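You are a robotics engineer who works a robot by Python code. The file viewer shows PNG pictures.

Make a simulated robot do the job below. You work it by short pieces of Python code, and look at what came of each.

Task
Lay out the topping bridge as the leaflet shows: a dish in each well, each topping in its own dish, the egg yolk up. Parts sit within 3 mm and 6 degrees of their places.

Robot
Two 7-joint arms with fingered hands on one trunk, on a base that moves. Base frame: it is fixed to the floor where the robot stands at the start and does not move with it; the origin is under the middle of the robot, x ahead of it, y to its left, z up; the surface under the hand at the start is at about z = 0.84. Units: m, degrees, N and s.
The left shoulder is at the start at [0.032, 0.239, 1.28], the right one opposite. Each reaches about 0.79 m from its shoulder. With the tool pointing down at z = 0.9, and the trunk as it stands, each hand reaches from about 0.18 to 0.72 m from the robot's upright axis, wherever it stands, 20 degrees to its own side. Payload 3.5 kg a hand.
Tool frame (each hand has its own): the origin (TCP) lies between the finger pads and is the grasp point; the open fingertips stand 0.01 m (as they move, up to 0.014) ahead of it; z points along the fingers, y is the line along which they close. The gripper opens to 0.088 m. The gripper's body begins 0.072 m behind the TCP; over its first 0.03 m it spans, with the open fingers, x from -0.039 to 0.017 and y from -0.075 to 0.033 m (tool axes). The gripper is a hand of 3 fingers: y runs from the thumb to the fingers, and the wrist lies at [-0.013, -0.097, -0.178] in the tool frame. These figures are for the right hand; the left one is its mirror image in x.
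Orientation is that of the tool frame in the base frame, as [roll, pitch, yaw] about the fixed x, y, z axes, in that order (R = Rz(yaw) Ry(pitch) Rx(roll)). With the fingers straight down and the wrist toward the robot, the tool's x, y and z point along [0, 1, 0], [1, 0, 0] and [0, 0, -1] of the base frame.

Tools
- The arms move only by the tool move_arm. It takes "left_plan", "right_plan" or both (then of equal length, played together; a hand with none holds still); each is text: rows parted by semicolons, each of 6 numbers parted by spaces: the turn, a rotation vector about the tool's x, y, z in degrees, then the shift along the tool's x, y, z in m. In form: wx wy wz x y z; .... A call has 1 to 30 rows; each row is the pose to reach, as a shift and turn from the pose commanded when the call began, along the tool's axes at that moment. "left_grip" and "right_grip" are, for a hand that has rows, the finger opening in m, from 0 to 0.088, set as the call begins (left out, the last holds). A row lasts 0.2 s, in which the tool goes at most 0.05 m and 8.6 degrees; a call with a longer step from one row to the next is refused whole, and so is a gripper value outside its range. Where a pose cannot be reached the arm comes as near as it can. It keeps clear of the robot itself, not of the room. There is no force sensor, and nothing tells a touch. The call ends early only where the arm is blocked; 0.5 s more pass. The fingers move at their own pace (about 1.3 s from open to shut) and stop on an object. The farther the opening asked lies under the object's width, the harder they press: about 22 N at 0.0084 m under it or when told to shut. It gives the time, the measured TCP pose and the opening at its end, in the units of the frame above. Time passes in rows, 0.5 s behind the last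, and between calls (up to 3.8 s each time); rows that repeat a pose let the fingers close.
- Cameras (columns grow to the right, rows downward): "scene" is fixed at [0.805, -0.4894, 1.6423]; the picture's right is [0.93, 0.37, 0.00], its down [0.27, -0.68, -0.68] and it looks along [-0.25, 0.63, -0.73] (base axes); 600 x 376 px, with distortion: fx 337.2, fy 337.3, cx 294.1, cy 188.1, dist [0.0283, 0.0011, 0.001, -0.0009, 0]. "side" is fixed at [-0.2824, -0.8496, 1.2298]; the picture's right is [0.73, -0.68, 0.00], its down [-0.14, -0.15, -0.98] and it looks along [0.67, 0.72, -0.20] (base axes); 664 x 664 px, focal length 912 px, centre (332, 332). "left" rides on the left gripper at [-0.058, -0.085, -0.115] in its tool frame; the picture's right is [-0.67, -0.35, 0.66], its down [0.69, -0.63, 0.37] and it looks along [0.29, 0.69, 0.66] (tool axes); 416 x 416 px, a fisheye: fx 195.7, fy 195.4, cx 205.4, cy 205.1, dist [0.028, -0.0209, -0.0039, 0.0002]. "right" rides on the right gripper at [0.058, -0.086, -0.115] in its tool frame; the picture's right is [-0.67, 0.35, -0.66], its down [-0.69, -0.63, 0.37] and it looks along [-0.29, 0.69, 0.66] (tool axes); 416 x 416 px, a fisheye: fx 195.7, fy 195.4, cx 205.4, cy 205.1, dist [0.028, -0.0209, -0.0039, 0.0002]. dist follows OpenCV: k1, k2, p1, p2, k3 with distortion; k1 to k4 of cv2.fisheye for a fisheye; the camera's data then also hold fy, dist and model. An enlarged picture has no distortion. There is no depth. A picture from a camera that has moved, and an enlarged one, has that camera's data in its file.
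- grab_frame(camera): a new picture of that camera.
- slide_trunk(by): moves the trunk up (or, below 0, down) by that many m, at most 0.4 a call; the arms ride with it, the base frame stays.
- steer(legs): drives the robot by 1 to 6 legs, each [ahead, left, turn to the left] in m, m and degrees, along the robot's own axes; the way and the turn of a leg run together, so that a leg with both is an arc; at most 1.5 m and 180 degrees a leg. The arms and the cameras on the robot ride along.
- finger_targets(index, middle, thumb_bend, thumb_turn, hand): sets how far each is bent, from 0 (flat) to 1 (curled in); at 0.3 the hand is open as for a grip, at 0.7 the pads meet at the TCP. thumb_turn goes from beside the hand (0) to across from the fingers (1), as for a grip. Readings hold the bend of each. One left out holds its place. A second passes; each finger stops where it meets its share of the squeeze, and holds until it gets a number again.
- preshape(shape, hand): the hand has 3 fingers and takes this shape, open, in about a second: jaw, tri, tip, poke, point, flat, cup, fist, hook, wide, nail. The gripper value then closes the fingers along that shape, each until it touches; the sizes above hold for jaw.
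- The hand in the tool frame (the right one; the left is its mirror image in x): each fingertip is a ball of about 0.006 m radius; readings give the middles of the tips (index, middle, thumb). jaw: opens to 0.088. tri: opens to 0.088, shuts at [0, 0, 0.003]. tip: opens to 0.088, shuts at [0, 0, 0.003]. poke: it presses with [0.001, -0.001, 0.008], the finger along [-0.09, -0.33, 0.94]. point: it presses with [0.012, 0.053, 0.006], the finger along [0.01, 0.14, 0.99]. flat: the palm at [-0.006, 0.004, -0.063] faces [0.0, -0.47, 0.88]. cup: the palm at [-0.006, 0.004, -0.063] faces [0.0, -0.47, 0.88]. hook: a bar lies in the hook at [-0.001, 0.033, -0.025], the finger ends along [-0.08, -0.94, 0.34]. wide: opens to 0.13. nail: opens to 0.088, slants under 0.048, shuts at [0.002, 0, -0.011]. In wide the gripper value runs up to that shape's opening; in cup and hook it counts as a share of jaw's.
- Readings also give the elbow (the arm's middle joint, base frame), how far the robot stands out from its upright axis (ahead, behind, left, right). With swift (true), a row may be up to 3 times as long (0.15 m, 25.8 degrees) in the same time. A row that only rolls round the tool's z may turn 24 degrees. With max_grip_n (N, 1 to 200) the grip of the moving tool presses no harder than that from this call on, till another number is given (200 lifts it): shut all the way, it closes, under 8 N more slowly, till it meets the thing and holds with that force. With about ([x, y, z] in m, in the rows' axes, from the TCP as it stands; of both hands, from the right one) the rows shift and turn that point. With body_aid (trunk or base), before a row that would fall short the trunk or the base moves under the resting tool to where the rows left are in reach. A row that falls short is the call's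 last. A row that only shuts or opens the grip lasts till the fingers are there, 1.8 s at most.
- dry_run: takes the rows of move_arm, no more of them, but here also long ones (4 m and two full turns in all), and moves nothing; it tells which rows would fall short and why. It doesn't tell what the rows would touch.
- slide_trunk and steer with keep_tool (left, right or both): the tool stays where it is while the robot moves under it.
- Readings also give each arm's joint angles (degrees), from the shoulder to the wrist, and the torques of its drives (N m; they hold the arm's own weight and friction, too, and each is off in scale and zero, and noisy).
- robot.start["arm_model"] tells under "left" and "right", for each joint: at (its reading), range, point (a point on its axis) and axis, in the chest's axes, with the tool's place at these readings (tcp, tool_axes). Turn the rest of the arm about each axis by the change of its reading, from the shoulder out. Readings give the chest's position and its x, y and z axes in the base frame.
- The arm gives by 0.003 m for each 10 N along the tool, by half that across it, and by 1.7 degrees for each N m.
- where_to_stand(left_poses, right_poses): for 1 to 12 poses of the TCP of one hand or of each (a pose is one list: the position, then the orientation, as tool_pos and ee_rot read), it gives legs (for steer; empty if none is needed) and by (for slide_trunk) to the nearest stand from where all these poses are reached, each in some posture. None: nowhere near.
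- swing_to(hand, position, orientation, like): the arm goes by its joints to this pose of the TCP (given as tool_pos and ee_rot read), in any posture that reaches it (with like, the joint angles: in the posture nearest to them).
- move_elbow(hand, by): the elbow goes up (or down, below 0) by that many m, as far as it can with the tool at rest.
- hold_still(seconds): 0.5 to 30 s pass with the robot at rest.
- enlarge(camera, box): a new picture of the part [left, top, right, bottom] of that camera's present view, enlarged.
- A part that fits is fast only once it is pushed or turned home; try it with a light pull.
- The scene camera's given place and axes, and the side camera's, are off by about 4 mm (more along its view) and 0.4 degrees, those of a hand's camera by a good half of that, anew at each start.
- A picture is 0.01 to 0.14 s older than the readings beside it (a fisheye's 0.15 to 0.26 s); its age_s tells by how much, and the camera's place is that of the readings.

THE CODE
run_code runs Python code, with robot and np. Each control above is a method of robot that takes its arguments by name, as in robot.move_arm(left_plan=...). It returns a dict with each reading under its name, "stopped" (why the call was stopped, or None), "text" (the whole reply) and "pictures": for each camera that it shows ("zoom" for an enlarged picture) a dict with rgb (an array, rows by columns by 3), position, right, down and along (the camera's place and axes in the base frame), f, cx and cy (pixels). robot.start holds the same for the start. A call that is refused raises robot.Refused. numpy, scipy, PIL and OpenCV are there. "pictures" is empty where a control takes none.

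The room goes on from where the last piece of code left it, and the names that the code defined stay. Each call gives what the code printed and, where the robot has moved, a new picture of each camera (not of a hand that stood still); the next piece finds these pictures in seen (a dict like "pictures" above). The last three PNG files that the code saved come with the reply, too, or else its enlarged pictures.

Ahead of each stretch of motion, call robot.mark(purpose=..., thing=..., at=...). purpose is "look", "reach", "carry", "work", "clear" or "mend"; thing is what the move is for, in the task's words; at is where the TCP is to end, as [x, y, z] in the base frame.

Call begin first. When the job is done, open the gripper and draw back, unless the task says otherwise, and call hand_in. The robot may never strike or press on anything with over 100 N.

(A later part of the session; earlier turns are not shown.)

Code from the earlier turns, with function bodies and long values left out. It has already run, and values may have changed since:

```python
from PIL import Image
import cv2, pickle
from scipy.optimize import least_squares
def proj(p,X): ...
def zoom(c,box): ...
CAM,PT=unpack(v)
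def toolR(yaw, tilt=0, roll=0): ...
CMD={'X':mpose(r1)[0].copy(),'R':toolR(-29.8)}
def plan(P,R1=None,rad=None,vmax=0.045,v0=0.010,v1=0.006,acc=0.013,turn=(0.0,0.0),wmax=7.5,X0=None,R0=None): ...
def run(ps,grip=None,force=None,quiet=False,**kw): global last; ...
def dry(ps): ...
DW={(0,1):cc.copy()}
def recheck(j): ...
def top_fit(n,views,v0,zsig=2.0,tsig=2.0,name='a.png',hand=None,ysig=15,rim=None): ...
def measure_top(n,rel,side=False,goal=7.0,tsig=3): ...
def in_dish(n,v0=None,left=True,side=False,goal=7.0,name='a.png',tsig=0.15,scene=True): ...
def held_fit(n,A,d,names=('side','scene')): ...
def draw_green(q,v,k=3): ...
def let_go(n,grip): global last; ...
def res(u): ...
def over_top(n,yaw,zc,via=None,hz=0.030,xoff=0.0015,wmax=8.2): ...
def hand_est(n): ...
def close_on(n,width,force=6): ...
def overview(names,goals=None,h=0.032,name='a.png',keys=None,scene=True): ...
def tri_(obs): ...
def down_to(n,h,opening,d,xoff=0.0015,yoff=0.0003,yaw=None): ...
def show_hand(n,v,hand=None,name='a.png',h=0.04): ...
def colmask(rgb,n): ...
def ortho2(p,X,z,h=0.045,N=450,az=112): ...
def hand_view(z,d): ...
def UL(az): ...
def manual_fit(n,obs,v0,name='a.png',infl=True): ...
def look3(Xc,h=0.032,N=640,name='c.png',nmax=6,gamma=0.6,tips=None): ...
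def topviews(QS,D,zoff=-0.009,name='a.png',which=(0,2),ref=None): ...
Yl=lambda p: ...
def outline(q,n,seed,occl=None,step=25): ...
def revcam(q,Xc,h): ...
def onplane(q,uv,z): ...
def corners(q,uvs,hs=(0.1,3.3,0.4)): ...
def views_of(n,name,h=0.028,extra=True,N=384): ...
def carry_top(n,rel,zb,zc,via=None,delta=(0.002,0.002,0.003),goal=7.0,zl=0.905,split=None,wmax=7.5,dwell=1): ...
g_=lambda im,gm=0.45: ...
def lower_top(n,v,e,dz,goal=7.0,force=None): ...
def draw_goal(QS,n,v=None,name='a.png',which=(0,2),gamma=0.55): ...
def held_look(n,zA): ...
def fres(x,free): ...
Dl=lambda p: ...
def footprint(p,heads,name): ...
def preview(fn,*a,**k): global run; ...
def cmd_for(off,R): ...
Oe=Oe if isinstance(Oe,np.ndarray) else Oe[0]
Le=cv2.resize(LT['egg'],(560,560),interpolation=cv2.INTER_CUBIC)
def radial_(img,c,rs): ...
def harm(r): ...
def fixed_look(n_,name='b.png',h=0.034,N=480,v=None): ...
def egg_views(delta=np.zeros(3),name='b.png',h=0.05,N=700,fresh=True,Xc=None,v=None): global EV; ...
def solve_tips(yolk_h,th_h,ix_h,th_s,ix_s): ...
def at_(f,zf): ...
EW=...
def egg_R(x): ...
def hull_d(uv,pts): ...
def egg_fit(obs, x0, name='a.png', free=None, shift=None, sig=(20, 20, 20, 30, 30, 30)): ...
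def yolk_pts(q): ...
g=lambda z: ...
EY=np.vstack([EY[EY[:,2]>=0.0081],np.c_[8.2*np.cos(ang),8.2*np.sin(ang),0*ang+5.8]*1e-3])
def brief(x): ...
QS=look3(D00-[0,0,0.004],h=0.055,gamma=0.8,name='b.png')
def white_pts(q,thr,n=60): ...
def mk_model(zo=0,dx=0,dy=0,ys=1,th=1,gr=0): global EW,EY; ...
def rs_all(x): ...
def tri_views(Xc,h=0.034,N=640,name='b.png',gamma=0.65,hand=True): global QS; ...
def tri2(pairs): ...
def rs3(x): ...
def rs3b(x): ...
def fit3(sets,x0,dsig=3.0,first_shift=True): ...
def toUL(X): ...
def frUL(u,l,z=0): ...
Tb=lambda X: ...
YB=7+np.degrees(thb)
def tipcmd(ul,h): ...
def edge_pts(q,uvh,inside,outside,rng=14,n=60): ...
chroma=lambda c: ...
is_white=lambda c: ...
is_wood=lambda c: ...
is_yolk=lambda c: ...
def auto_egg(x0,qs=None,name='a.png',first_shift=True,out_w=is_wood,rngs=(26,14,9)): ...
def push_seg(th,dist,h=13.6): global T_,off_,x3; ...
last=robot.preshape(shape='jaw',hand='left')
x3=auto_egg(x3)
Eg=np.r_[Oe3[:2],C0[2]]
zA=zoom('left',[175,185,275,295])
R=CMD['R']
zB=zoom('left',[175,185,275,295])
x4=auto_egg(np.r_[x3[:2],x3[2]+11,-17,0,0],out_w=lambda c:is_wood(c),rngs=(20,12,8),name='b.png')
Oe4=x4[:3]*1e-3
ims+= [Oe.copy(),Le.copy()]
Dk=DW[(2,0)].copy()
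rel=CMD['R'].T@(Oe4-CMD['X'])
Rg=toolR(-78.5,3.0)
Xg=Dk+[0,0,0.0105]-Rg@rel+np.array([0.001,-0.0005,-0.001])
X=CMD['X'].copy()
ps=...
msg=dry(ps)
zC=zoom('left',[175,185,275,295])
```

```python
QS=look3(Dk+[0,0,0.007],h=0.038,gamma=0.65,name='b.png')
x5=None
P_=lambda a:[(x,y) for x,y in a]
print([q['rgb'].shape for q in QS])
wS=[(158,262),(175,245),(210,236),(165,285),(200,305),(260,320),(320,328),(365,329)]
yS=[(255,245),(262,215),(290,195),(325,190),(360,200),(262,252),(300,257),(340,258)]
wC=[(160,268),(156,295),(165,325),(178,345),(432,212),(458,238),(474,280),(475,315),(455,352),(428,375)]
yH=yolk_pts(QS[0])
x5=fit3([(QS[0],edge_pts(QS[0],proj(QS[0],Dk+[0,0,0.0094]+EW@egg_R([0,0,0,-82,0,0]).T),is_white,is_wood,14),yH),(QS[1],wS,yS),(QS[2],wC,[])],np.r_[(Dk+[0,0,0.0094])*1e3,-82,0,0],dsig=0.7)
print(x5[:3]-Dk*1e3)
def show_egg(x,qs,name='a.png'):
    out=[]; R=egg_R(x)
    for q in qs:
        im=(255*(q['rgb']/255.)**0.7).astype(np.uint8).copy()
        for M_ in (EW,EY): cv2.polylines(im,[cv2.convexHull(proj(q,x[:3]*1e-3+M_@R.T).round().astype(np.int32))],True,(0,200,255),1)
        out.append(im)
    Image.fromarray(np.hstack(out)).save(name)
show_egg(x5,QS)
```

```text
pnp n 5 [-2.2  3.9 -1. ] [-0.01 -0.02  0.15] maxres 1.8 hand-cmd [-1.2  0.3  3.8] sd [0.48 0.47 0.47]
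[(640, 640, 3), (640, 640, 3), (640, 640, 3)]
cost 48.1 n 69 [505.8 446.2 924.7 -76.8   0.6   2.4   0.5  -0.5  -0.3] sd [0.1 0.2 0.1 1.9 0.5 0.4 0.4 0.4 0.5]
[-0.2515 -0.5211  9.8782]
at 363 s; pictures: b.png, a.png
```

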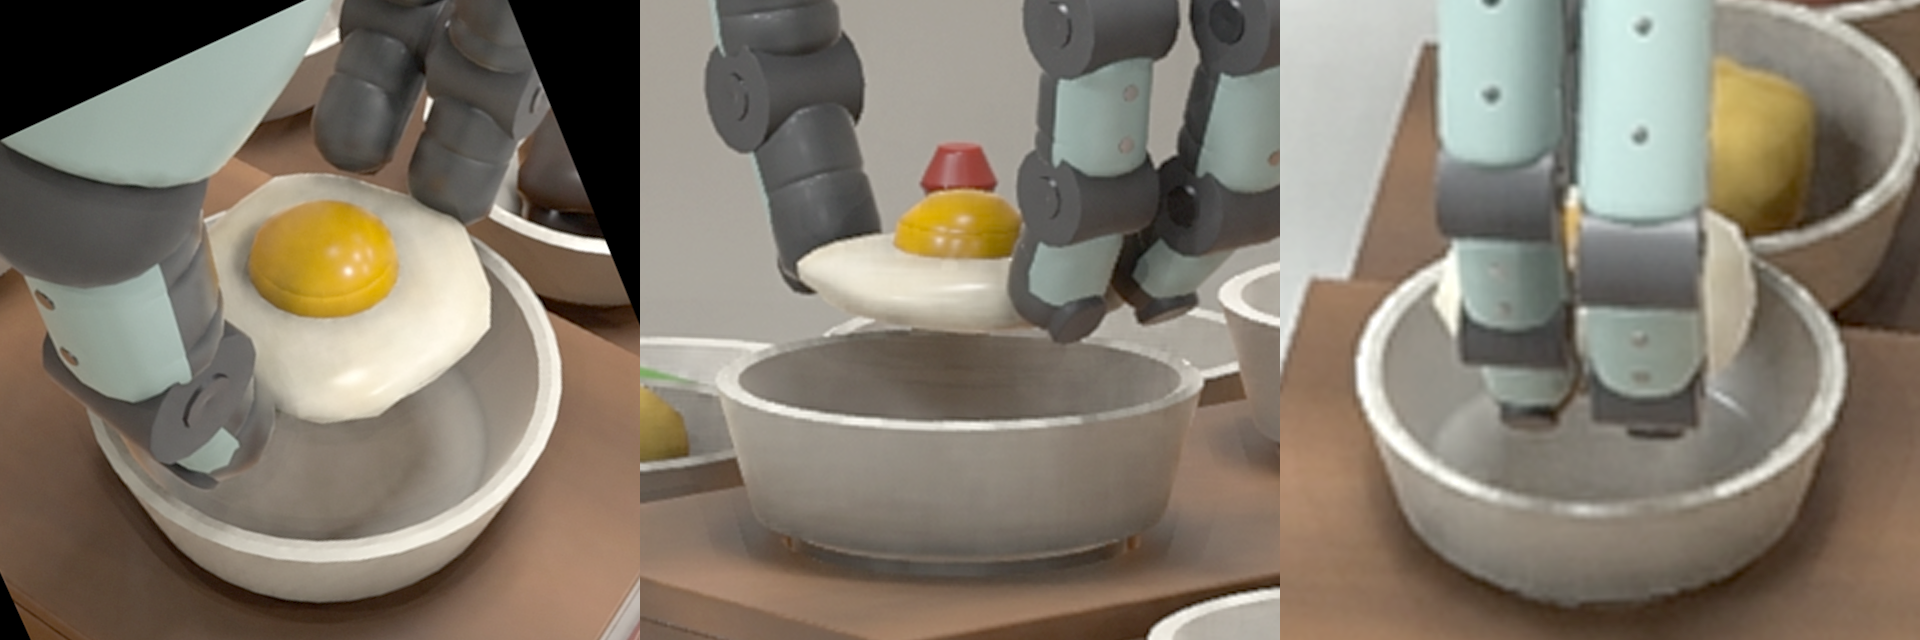

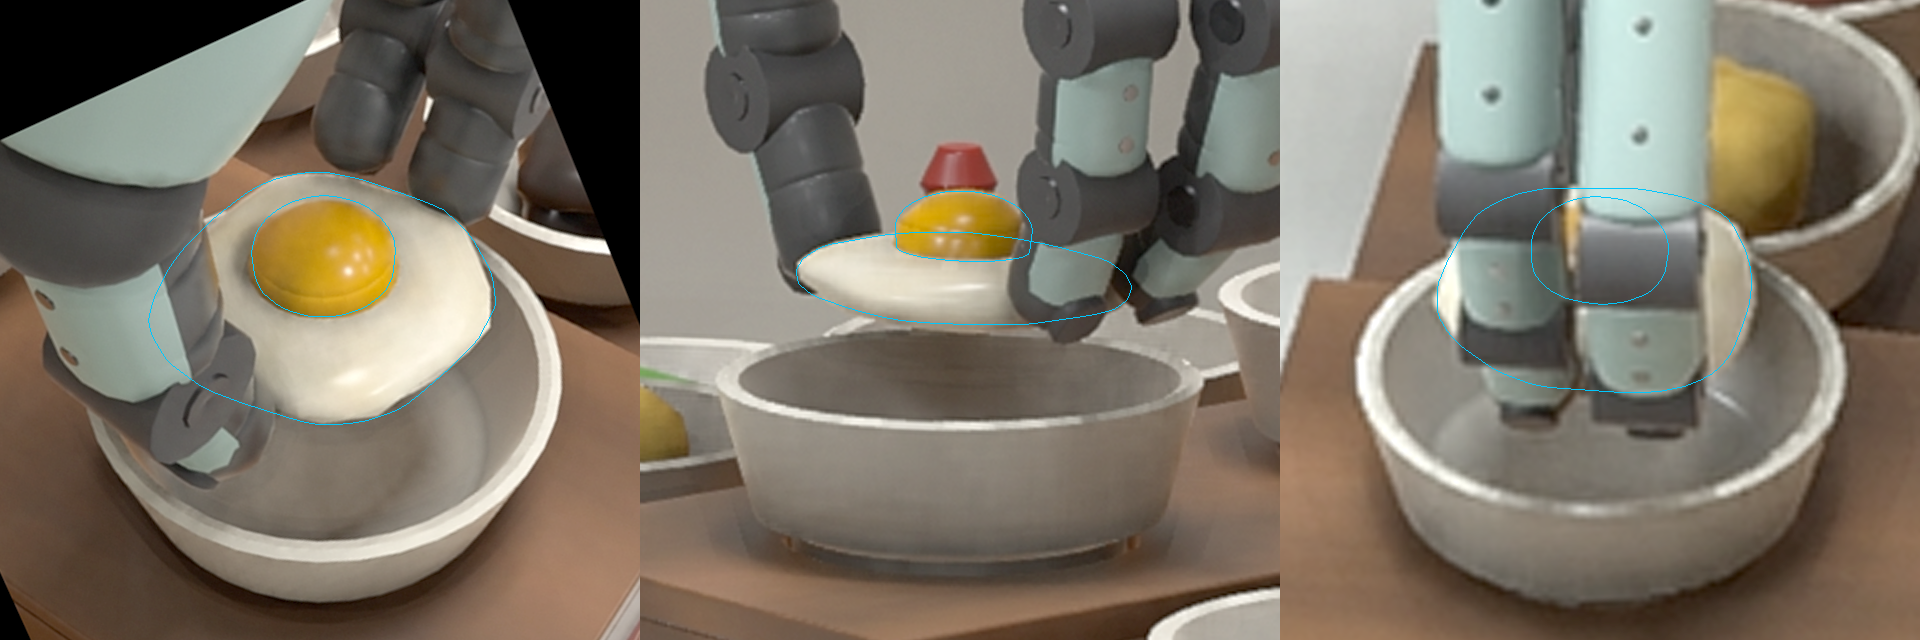

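```python
X=CMD['X'].copy(); R=CMD['R']
dX=np.array([0.00025,0.0005,-0.005])-0.0012*np.r_[R[:2,1],0]-0.0003*np.r_[R[:2,0],0]
run([(X+dX*f,R) for f in (0.5,0.85,1.0)],force=1.5)
print(last['left_fingertips'])
QS=look3(Dk+[0,0,0.003],h=0.036,gamma=0.65,name='b.png')
```

```text
t 364.3 rows 3 cmd [0.5058 0.448  0.9275] err mm [-0.8 -3.9  1.2] deg [ 0.18  0.14 -0.  ] w 0.0316 q [-49.9, 40.5, 62.0, 81.5, 144.9, -117.4, -55.8] elbow [0.2328, 0.4319, 1.1135]
[[-0.0053, 0.0207, 0.004], [0.0095, 0.0233, 0.0031], [-0.0006, -0.024, 0.003]]
 pnp n 5 [-1.8  3.4  0.3] [0.05 0.02 0.11] maxres 0.8 hand-cmd [-1.2 -0.5  2.8] sd [0.45 0.47 0.45]
at 364 s; pictures: scene, left, side, b.png
```

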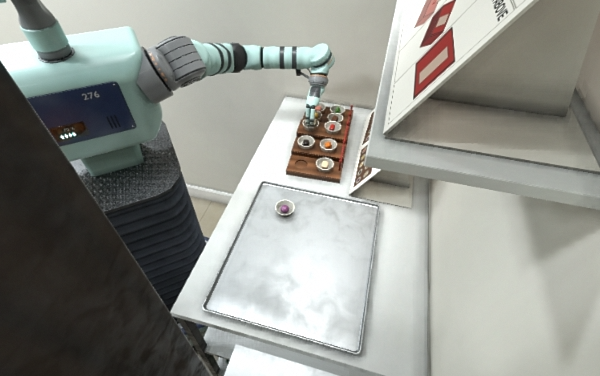

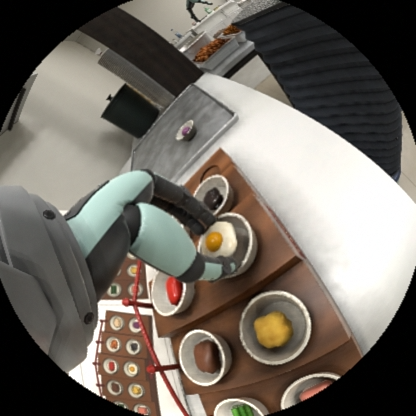

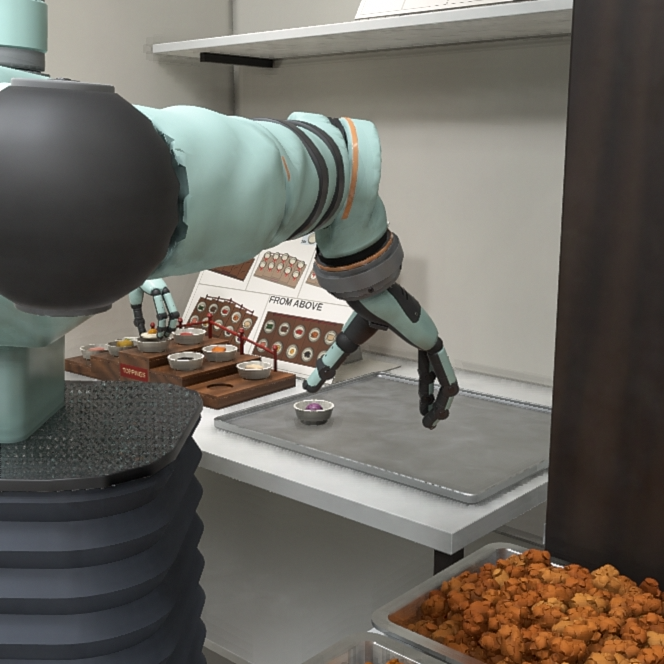

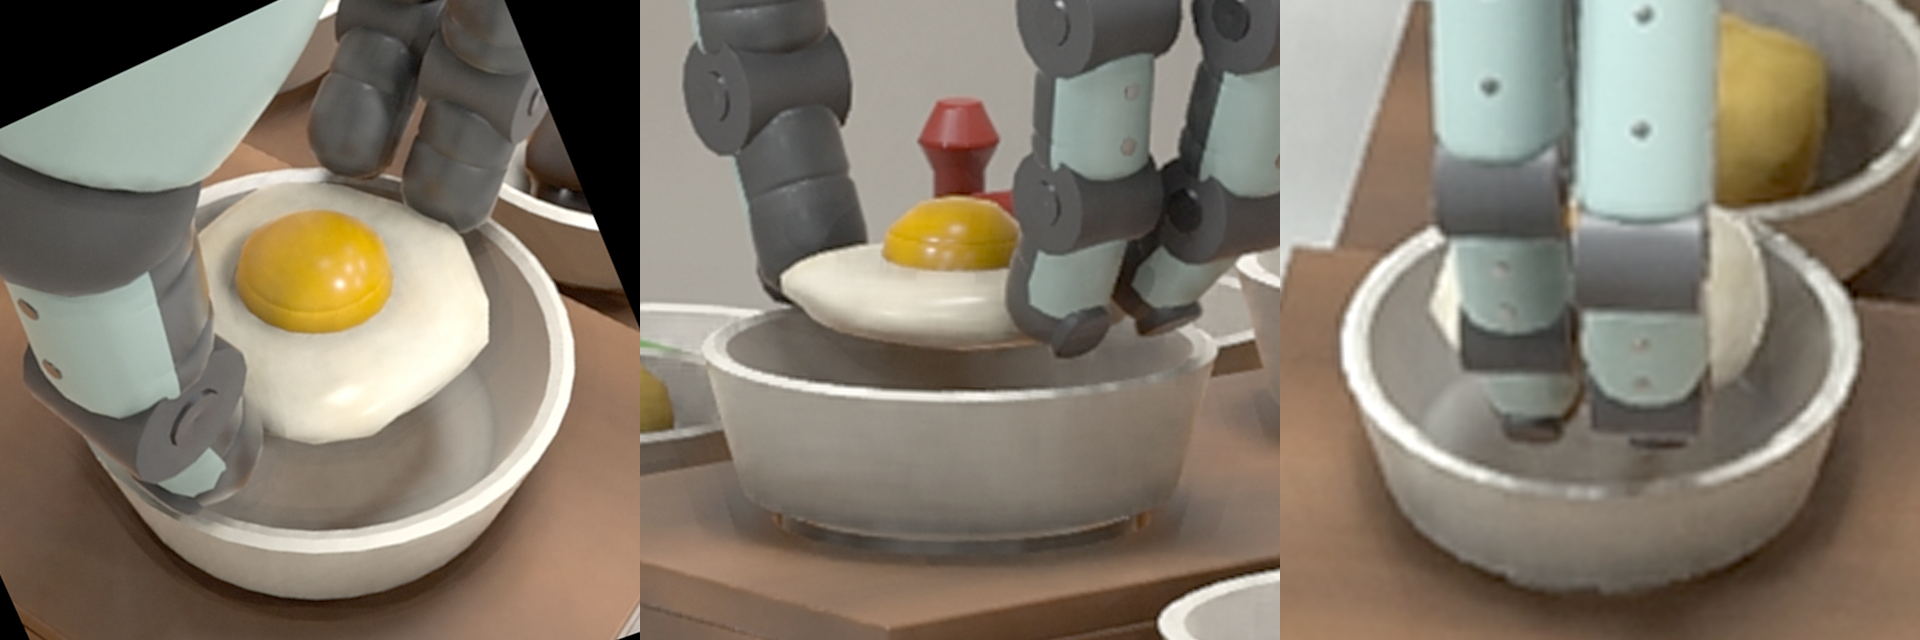

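```python
n='egg'; let_go(n,0.043)
QS=look3(Dk-[0,0,0.006],h=0.034,gamma=0.65,name='b.png')
show_egg(np.r_[(Dk+[0,0,-0.0153+0.0022])*1e3,-81.85,0,0],QS)
```

```text
t 365.8 rows 2 cmd [0.5058 0.448  0.9275] err mm [-0.9 -3.9  1.3] deg [ 0.27  0.16 -0.  ] w 0.0433 q [-49.9, 40.5, 62.0, 81.5, 144.9, -117.4, -55.8] elbow [0.2328, 0.4319, 1.1135]
 tips [[-0.0054, 0.0265, 0.0037], [0.0094, 0.0272, 0.0028], [0.0012, -0.0295, 0.0043]]
 pnp n 5 [-2.1  3.7  0.5] [-0.05  0.05  0.09] maxres 0.8 hand-cmd [-1.5 -0.2  3.1] sd [0.44 0.47 0.43]
at 366 s; pictures: scene, left, side, b.png, a.png
```

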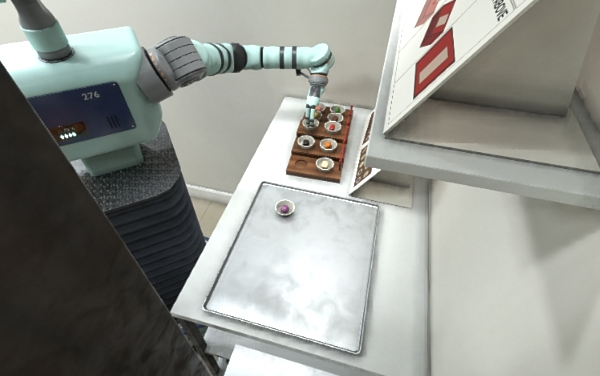

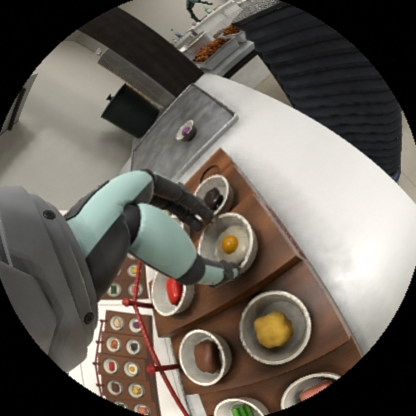

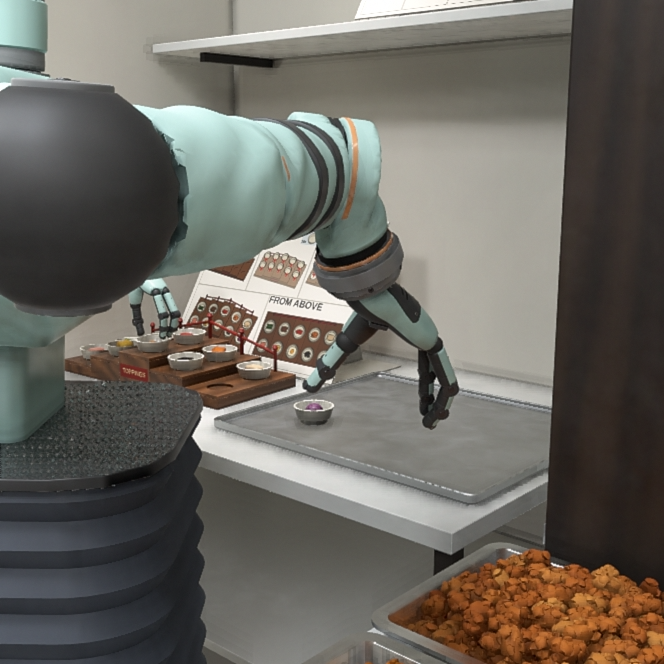

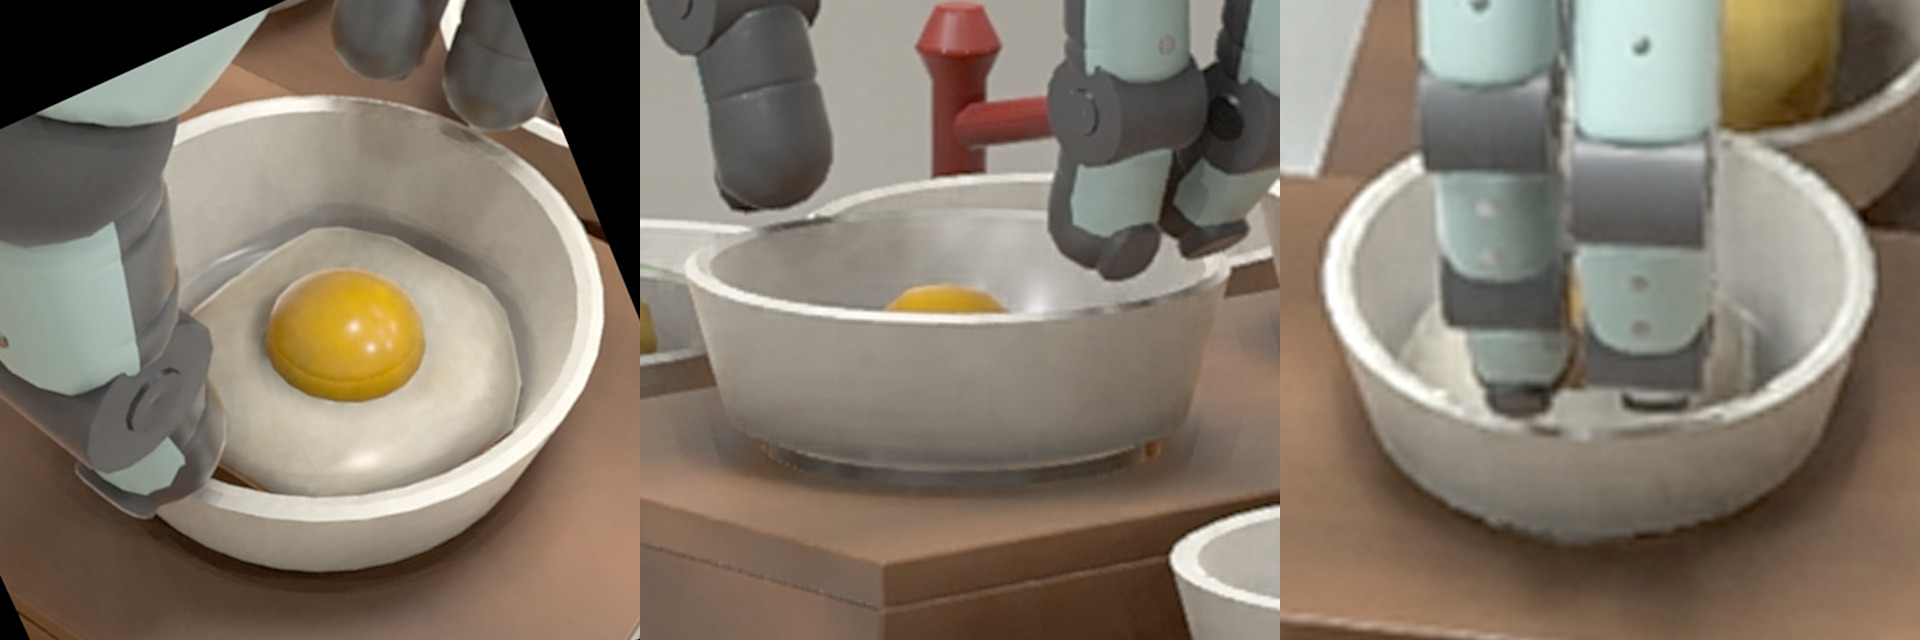

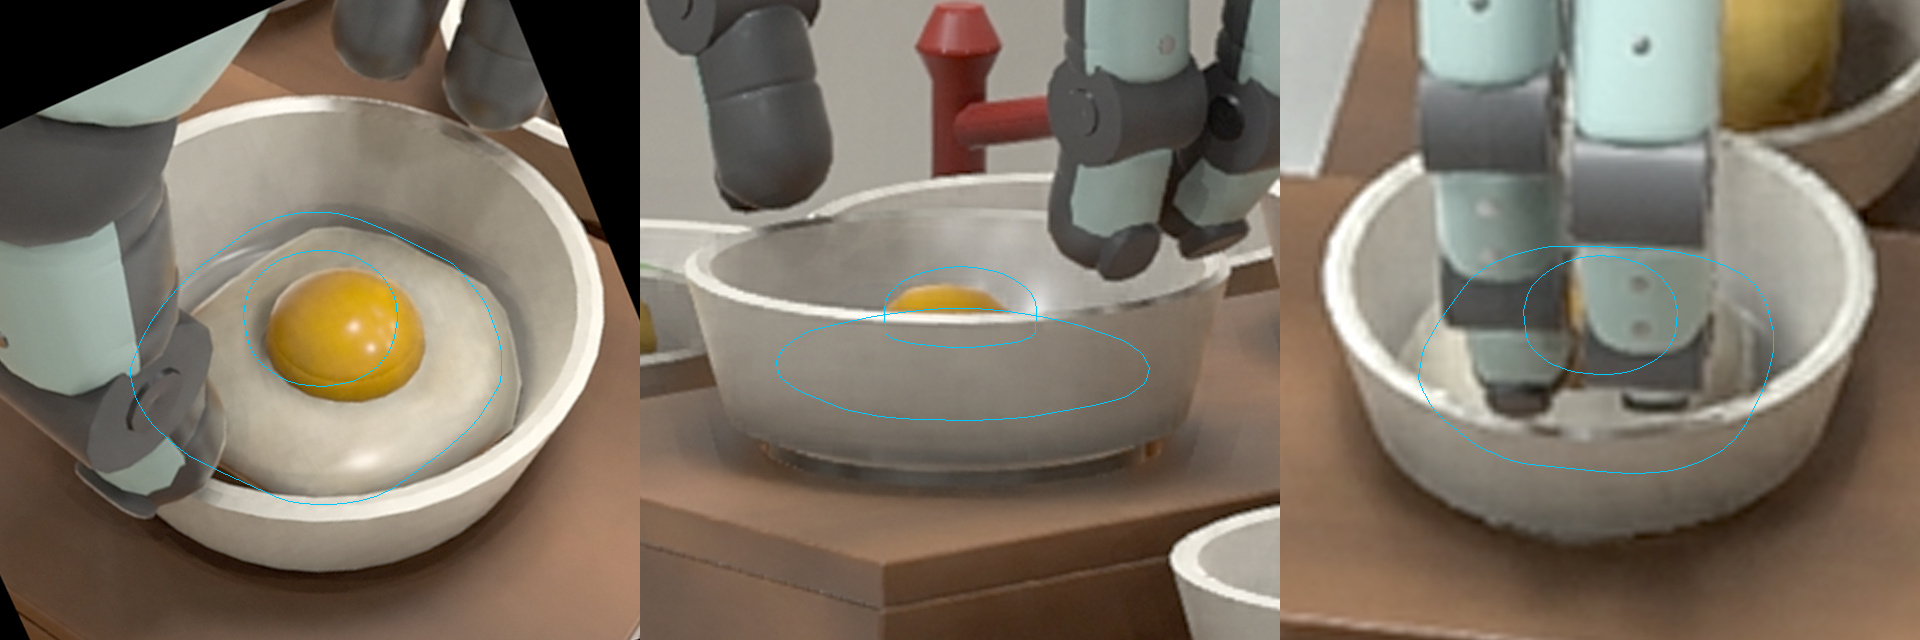

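```python
wH=[(195,312),(250,265),(315,227),(345,226),(395,236),(440,260),(490,288),(507,315),(517,365),(521,385),(514,428),(460,462),(420,482),(290,494),(250,485),(222,462)]
yS=[(245,310),(262,293),(285,285),(320,286),(345,297),(365,312)]
wC=[(122,352),(135,330),(160,305),(440,305),(462,325),(474,355)]
x6=fit3([(QS[0],wH,yolk_pts(QS[0])),(QS[1],[],yS),(QS[2],wC,[])],np.r_[(Dk+[-0.002,0,-0.014])*1e3,-82,0,0],dsig=0.5)
print(x6[:3]-Dk*1e3,'vs well',x6[:3]-PT[('w',(2,0))]*1e3)
show_egg(x6,QS)
q=dict(QS[0]); o_=ortho2(q,x6[:3]*1e-3,x6[2]*1e-3+0.0027,h=0.028,N=560,az=YB); o_=(255*(o_/255.)**0.7).astype(np.uint8).copy()
ims=[o_,Oe.copy(),Le.copy()]
for im in ims:
    for a_ in range(0,360,10): cv2.line(im,(int(280+215*np.cos(np.radians(a_))),int(280-215*np.sin(np.radians(a_)))),(int(280+(235 if a_%30 else 260)*np.cos(np.radians(a_))),int(280-(235 if a_%30 else 260)*np.sin(np.radians(a_)))),(0,255,255),1)
Image.fromarray(np.hstack(ims)).save('b.png')
```

```text
cost 68.6 n 60 [503.5 445.1 899.8 -90.2  -1.2   0.9  -0.5   0.3   0.9] sd [0.2 0.4 0.2 2.4 0.6 0.8 0.4 0.5 0.7]
[ -2.578   -1.674  -15.0746] vs well [-2.5185 -2.0689  4.6254]
at 366 s; pictures: a.png, b.png
```

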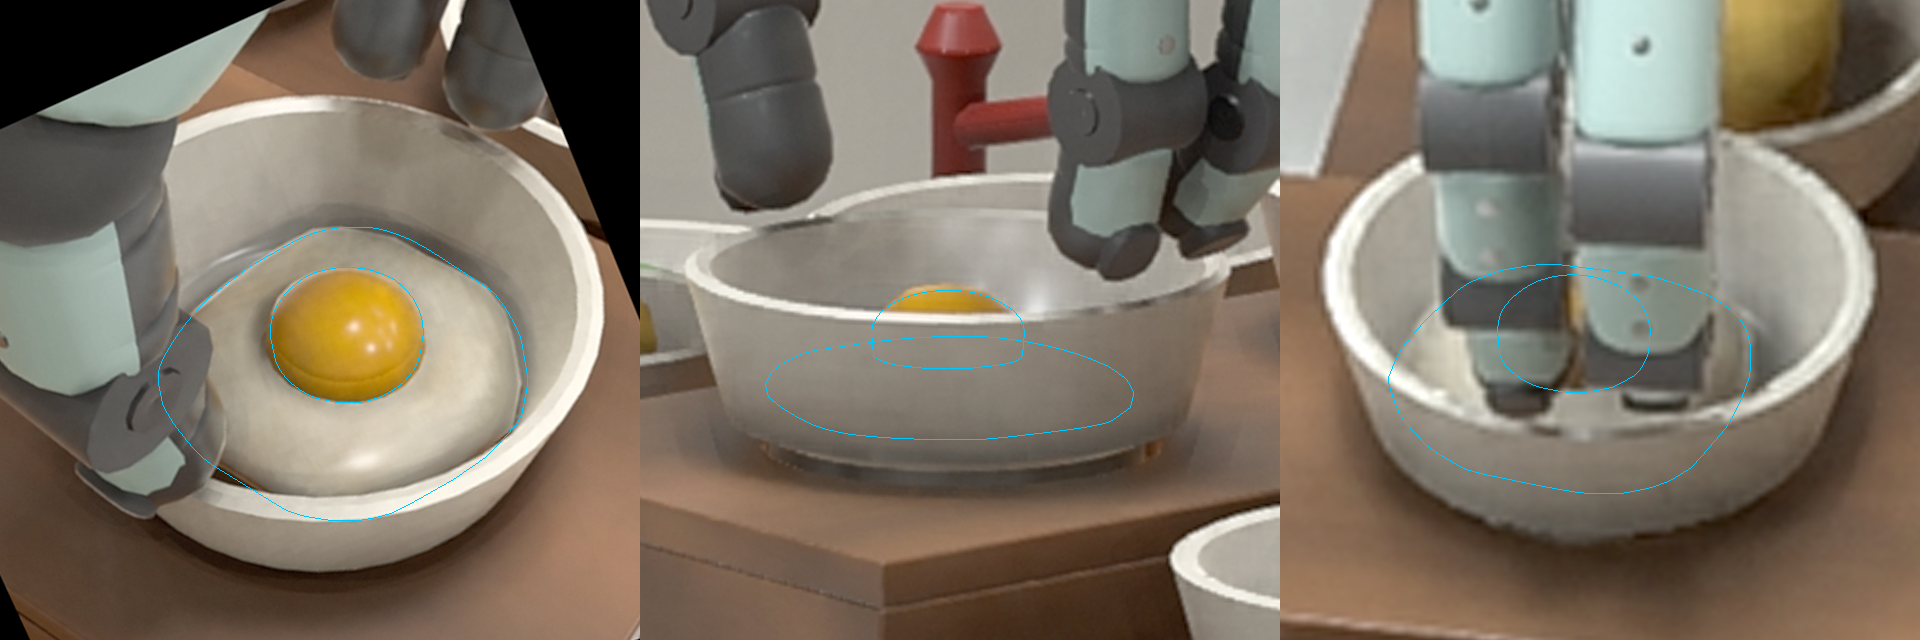

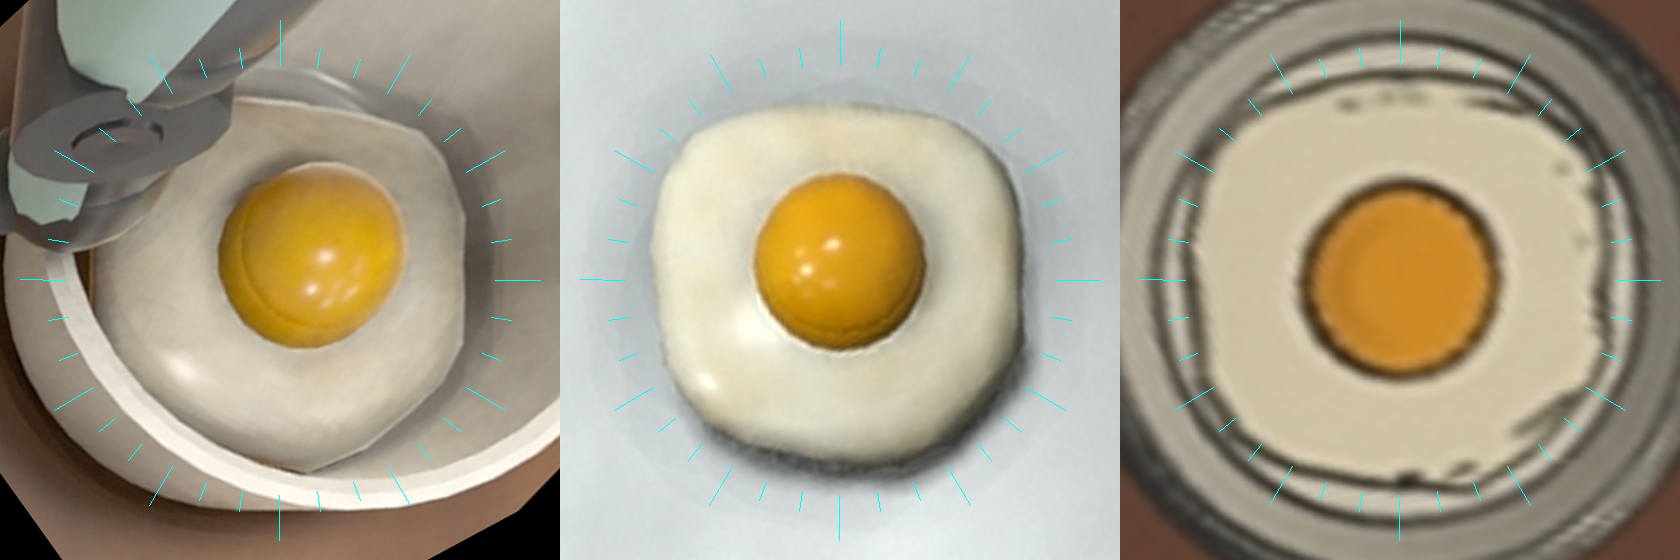

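```python
X=CMD['X'].copy(); Rt_=toolR(-78.5,0)
Xg=Dk+[0.0014,0.0002,-0.0028]-Rt_@np.array([0.001,0,0])
Rm=toolR(-78.5,1.5)
ps=[(np.r_[Xg[:2],X[2]+0.001],Rm),(np.r_[Xg[:2],X[2]],Rt_)]+[(np.r_[Xg[:2],X[2]+(Xg[2]-X[2])*f],Rt_) for f in (0.25,0.6,0.88,1.0)]
msg=dry(ps); assert msg.startswith('every'),msg
robot.mark(purpose='mend',thing='egg dish, to turn the egg square',at=[float(x) for x in Xg])
run(ps,grip=0.070,force=4)
QS=look3(Dk-[0,0,0.006],h=0.05,gamma=0.65,name='b.png')
```

```text
t 367.4 rows 6 cmd [0.5065 0.4467 0.9121] err mm [-1.3 -2.3  2. ] deg [ 0.08  0.12 -0.2 ] w 0.0713 q [-48.4, 39.7, 60.8, 82.4, 139.8, -115.7, -56.3] elbow [0.235, 0.429, 1.1058]
 pnp n 5 [-0.8  3.4  1.5] [0.04 0.06 0.11] maxres 2.0 hand-cmd [-0.3  0.4  3.8] sd [0.42 0.46 0.43]
at 367 s; pictures: scene, left, side, b.png
```

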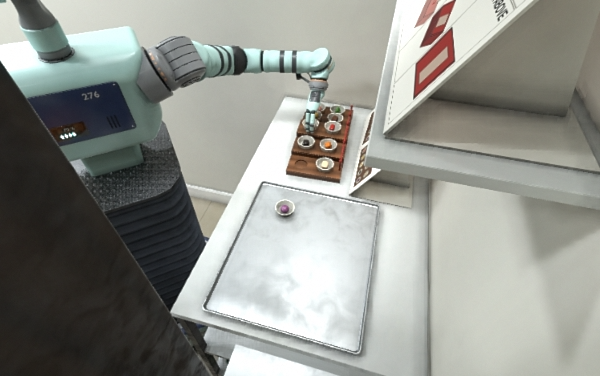

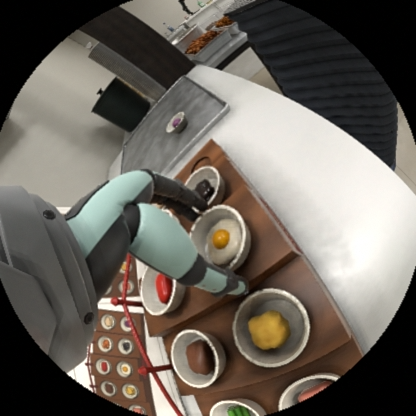

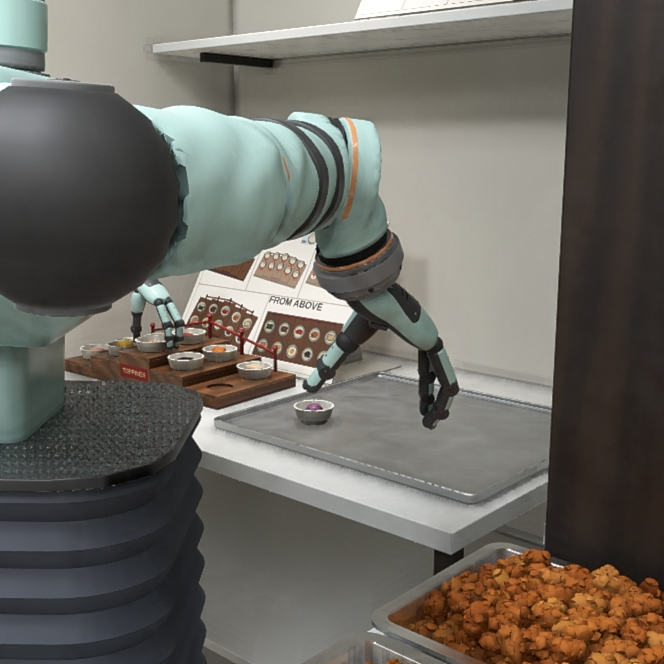

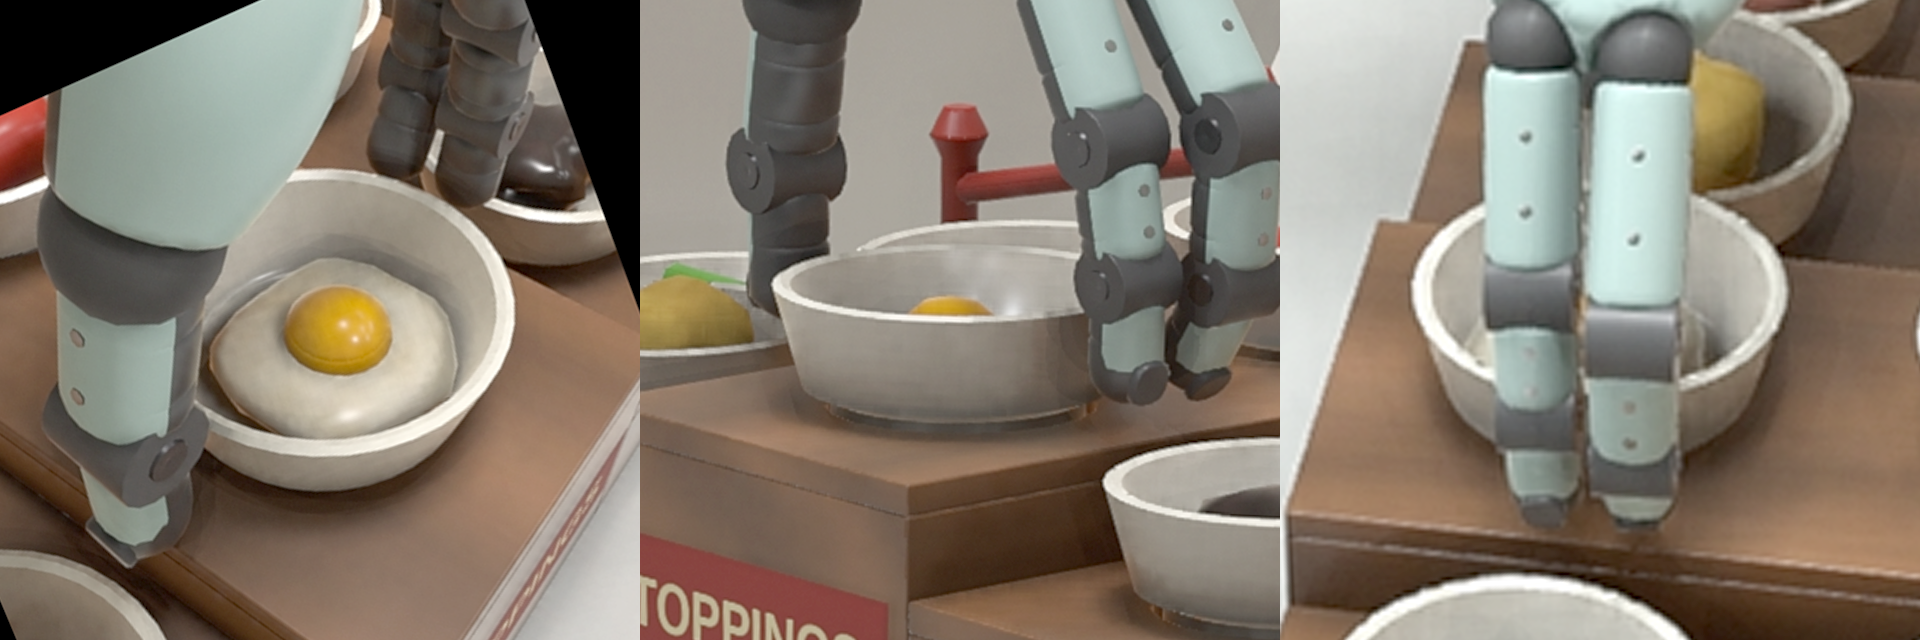

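```python
QS=look3(Dk+[-0.002,-0.001,-0.011],h=0.027,N=900,gamma=0.65,name='c.png')
q=QS[0]; yp=yolk_pts(q)
Image.fromarray((255*(q['rgb']/255.)**0.8).astype(np.uint8)).save('a.png')
def yolk_xy(q,yp,z0):
    f_=lambda x: hull_d(proj(q,np.r_[x,z0]*1e-3+EY),yp)
    s=least_squares(f_,(Dk[:2]*1e3),loss='soft_l1'); return s.x
xy=yolk_xy(q,yp,(Dk[2]-0.0151)*1e3); print(xy-Dk[:2]*1e3)
o_=ortho2(q,np.r_[xy*1e-3,0],Dk[2]-0.0151+0.0027,h=0.028,N=840,az=YB); o_=np.clip(255*(o_/255.)**0.9*1.15,0,255).astype(np.uint8).copy()
ims=[o_,cv2.resize(Le,(840,840))]
for im in ims:
    for a_ in range(0,360,10): cv2.line(im,(int(420+325*np.cos(np.radians(a_))),int(420-325*np.sin(np.radians(a_)))),(int(420+(350 if a_%30 else 390)*np.cos(np.radians(a_))),int(420-(350 if a_%30 else 390)*np.sin(np.radians(a_)))),(0,255,255),1)
Image.fromarray(np.hstack(ims)).save('b.png')
```

```text
pnp n 5 [-0.7  3.4  1.5] [0.03 0.07 0.1 ] maxres 1.7 hand-cmd [-0.3  0.5  3.8] sd [0.42 0.45 0.42]
[-2.7838 -1.1519]
at 367 s; pictures: a.png, b.png
```

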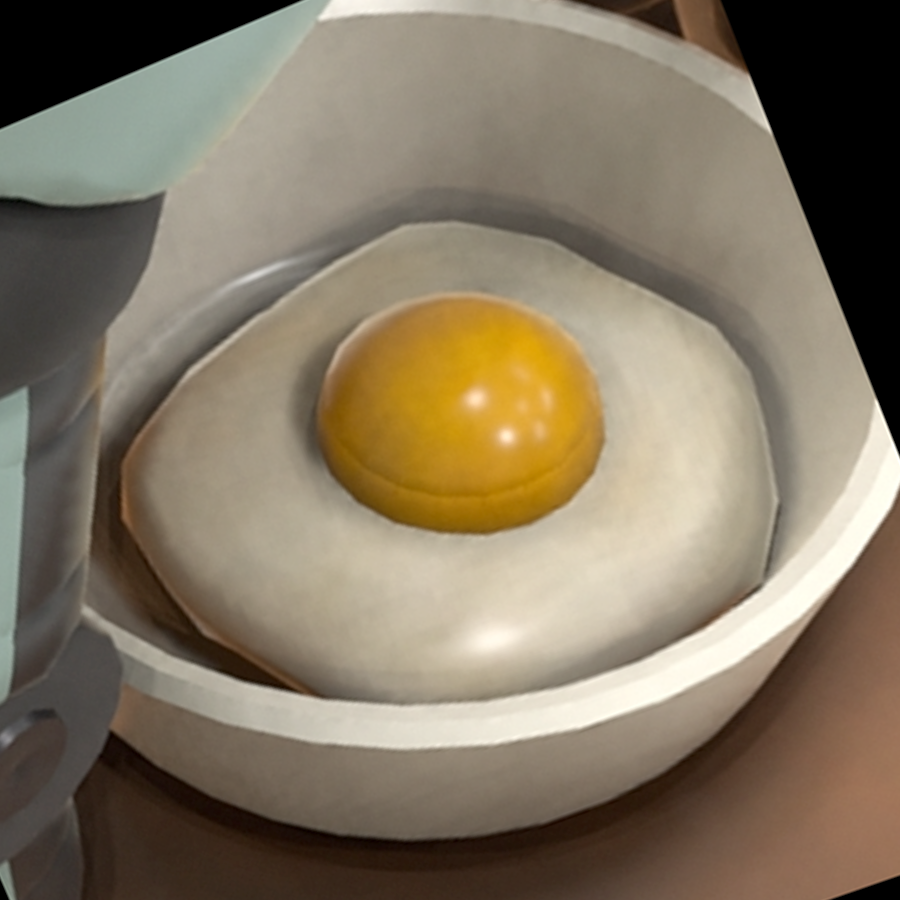

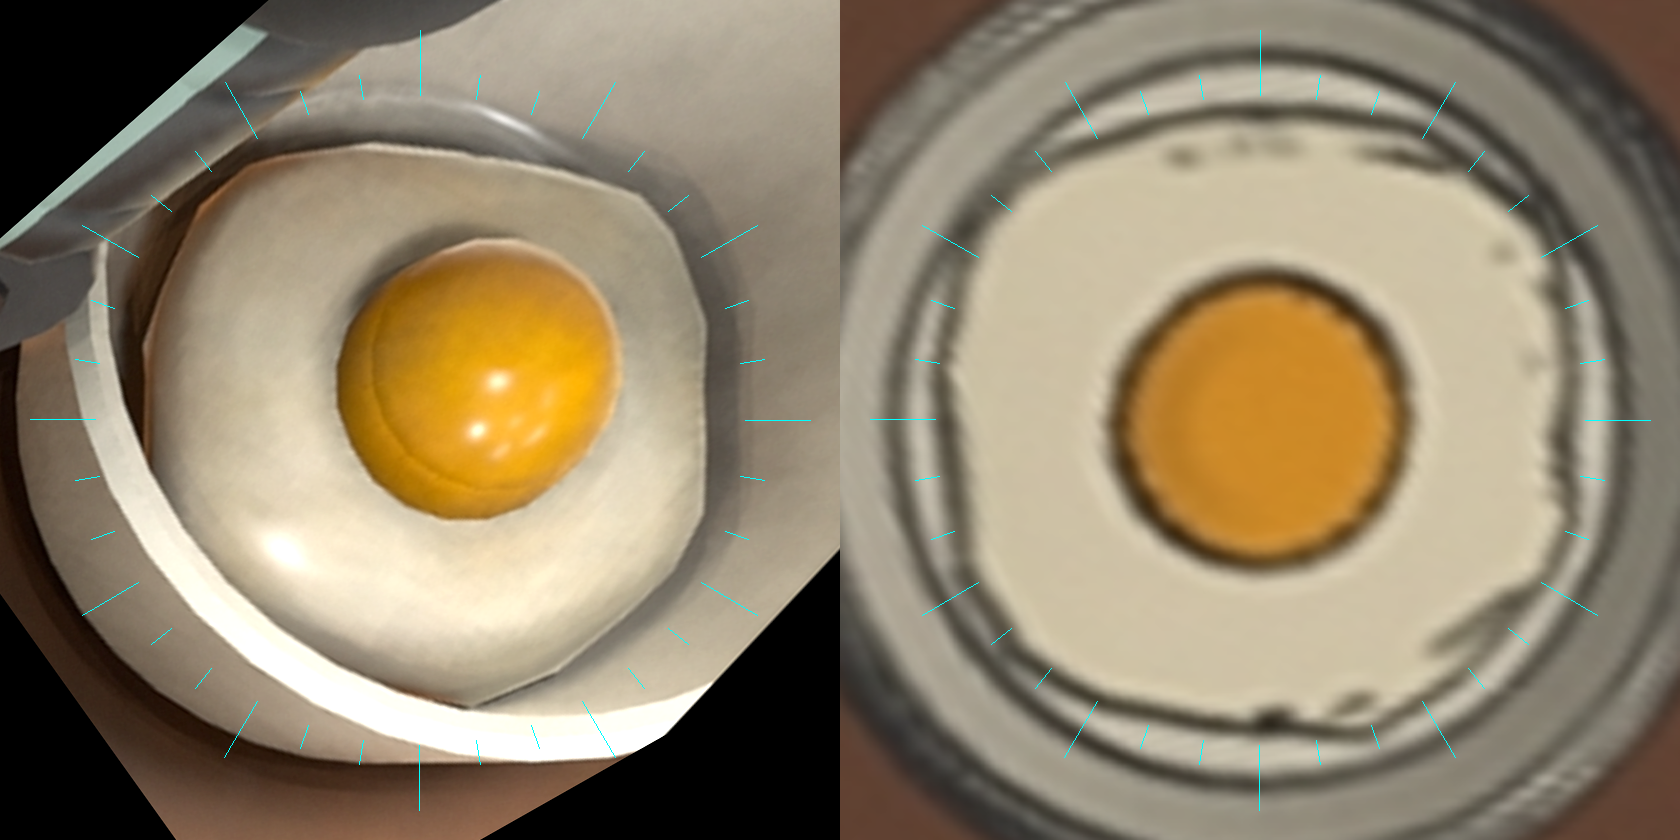

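```python
wH=[(123,470),(135,440),(185,375),(270,305),(335,262),(400,226),(455,221),(550,242),(630,282),(715,327),(750,375),(766,440),(778,500),(764,583),(710,620),(300,688),(205,632),(160,580),(123,520)]
def fit_flat(q,w,y,z0,x0):
    def rs(x):
        X_=np.r_[x[:2],z0,x[2],0,0]; R=egg_R(X_); o=X_[:3]*1e-3; s=np.linalg.norm(o-q['position'])/q['f']*1e3
        return np.r_[hull_d(proj(q,o+EW@R.T),w)*s/0.2-x[3]/0.2, hull_d(proj(q,o+EY@R.T),y)*s/0.3]
    s=least_squares(rs,x0,loss='soft_l1'); return s.x,s.cost
r_,c_=fit_flat(q,wH,yp,(Dk[2]-0.0151)*1e3,np.r_[xy,-88,0]); print(r_[:2]-Dk[:2]*1e3,r_[2:],c_)
turn=float(np.clip(-81.85-r_[2],5.5,8.5)); print('turn',turn)
X=CMD['X'].copy()-[0.0008,0.0005,0]; R=CMD['R']
run([(X,R)]*2,quiet=True) if False else None
run([(X,R)]*2,grip=0.045,force=3)
print(last['left_fingertips'])
QS=look3(Dk-[0,0,0.006],h=0.05,gamma=0.65,name='b.png')
```

```text
[-2.4083 -1.511 ] [-88.9564  -0.1105] 25.50508477027988
turn 7.106389596501401
t 368.7 rows 2 cmd [0.5057 0.4462 0.9121] err mm [-1.5 -2.9  2.6] deg [-0.04  0.2  -0.1 ] w 0.0502 q [-48.6, 39.5, 60.9, 82.7, 139.8, -115.6, -56.2] elbow [0.2328, 0.4326, 1.1049]
[[-0.0053, 0.0304, 0.0025], [0.0092, 0.0288, 0.0042], [0.0001, -0.0343, 0.0029]]
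 pnp n 5 [-1.   3.5 -0.9] [-0.02  0.02  0.15] maxres 1.3 hand-cmd [-0.6  0.6  3.3] sd [0.43 0.44 0.41]
at 369 s; pictures: scene, left, side, b.png
```

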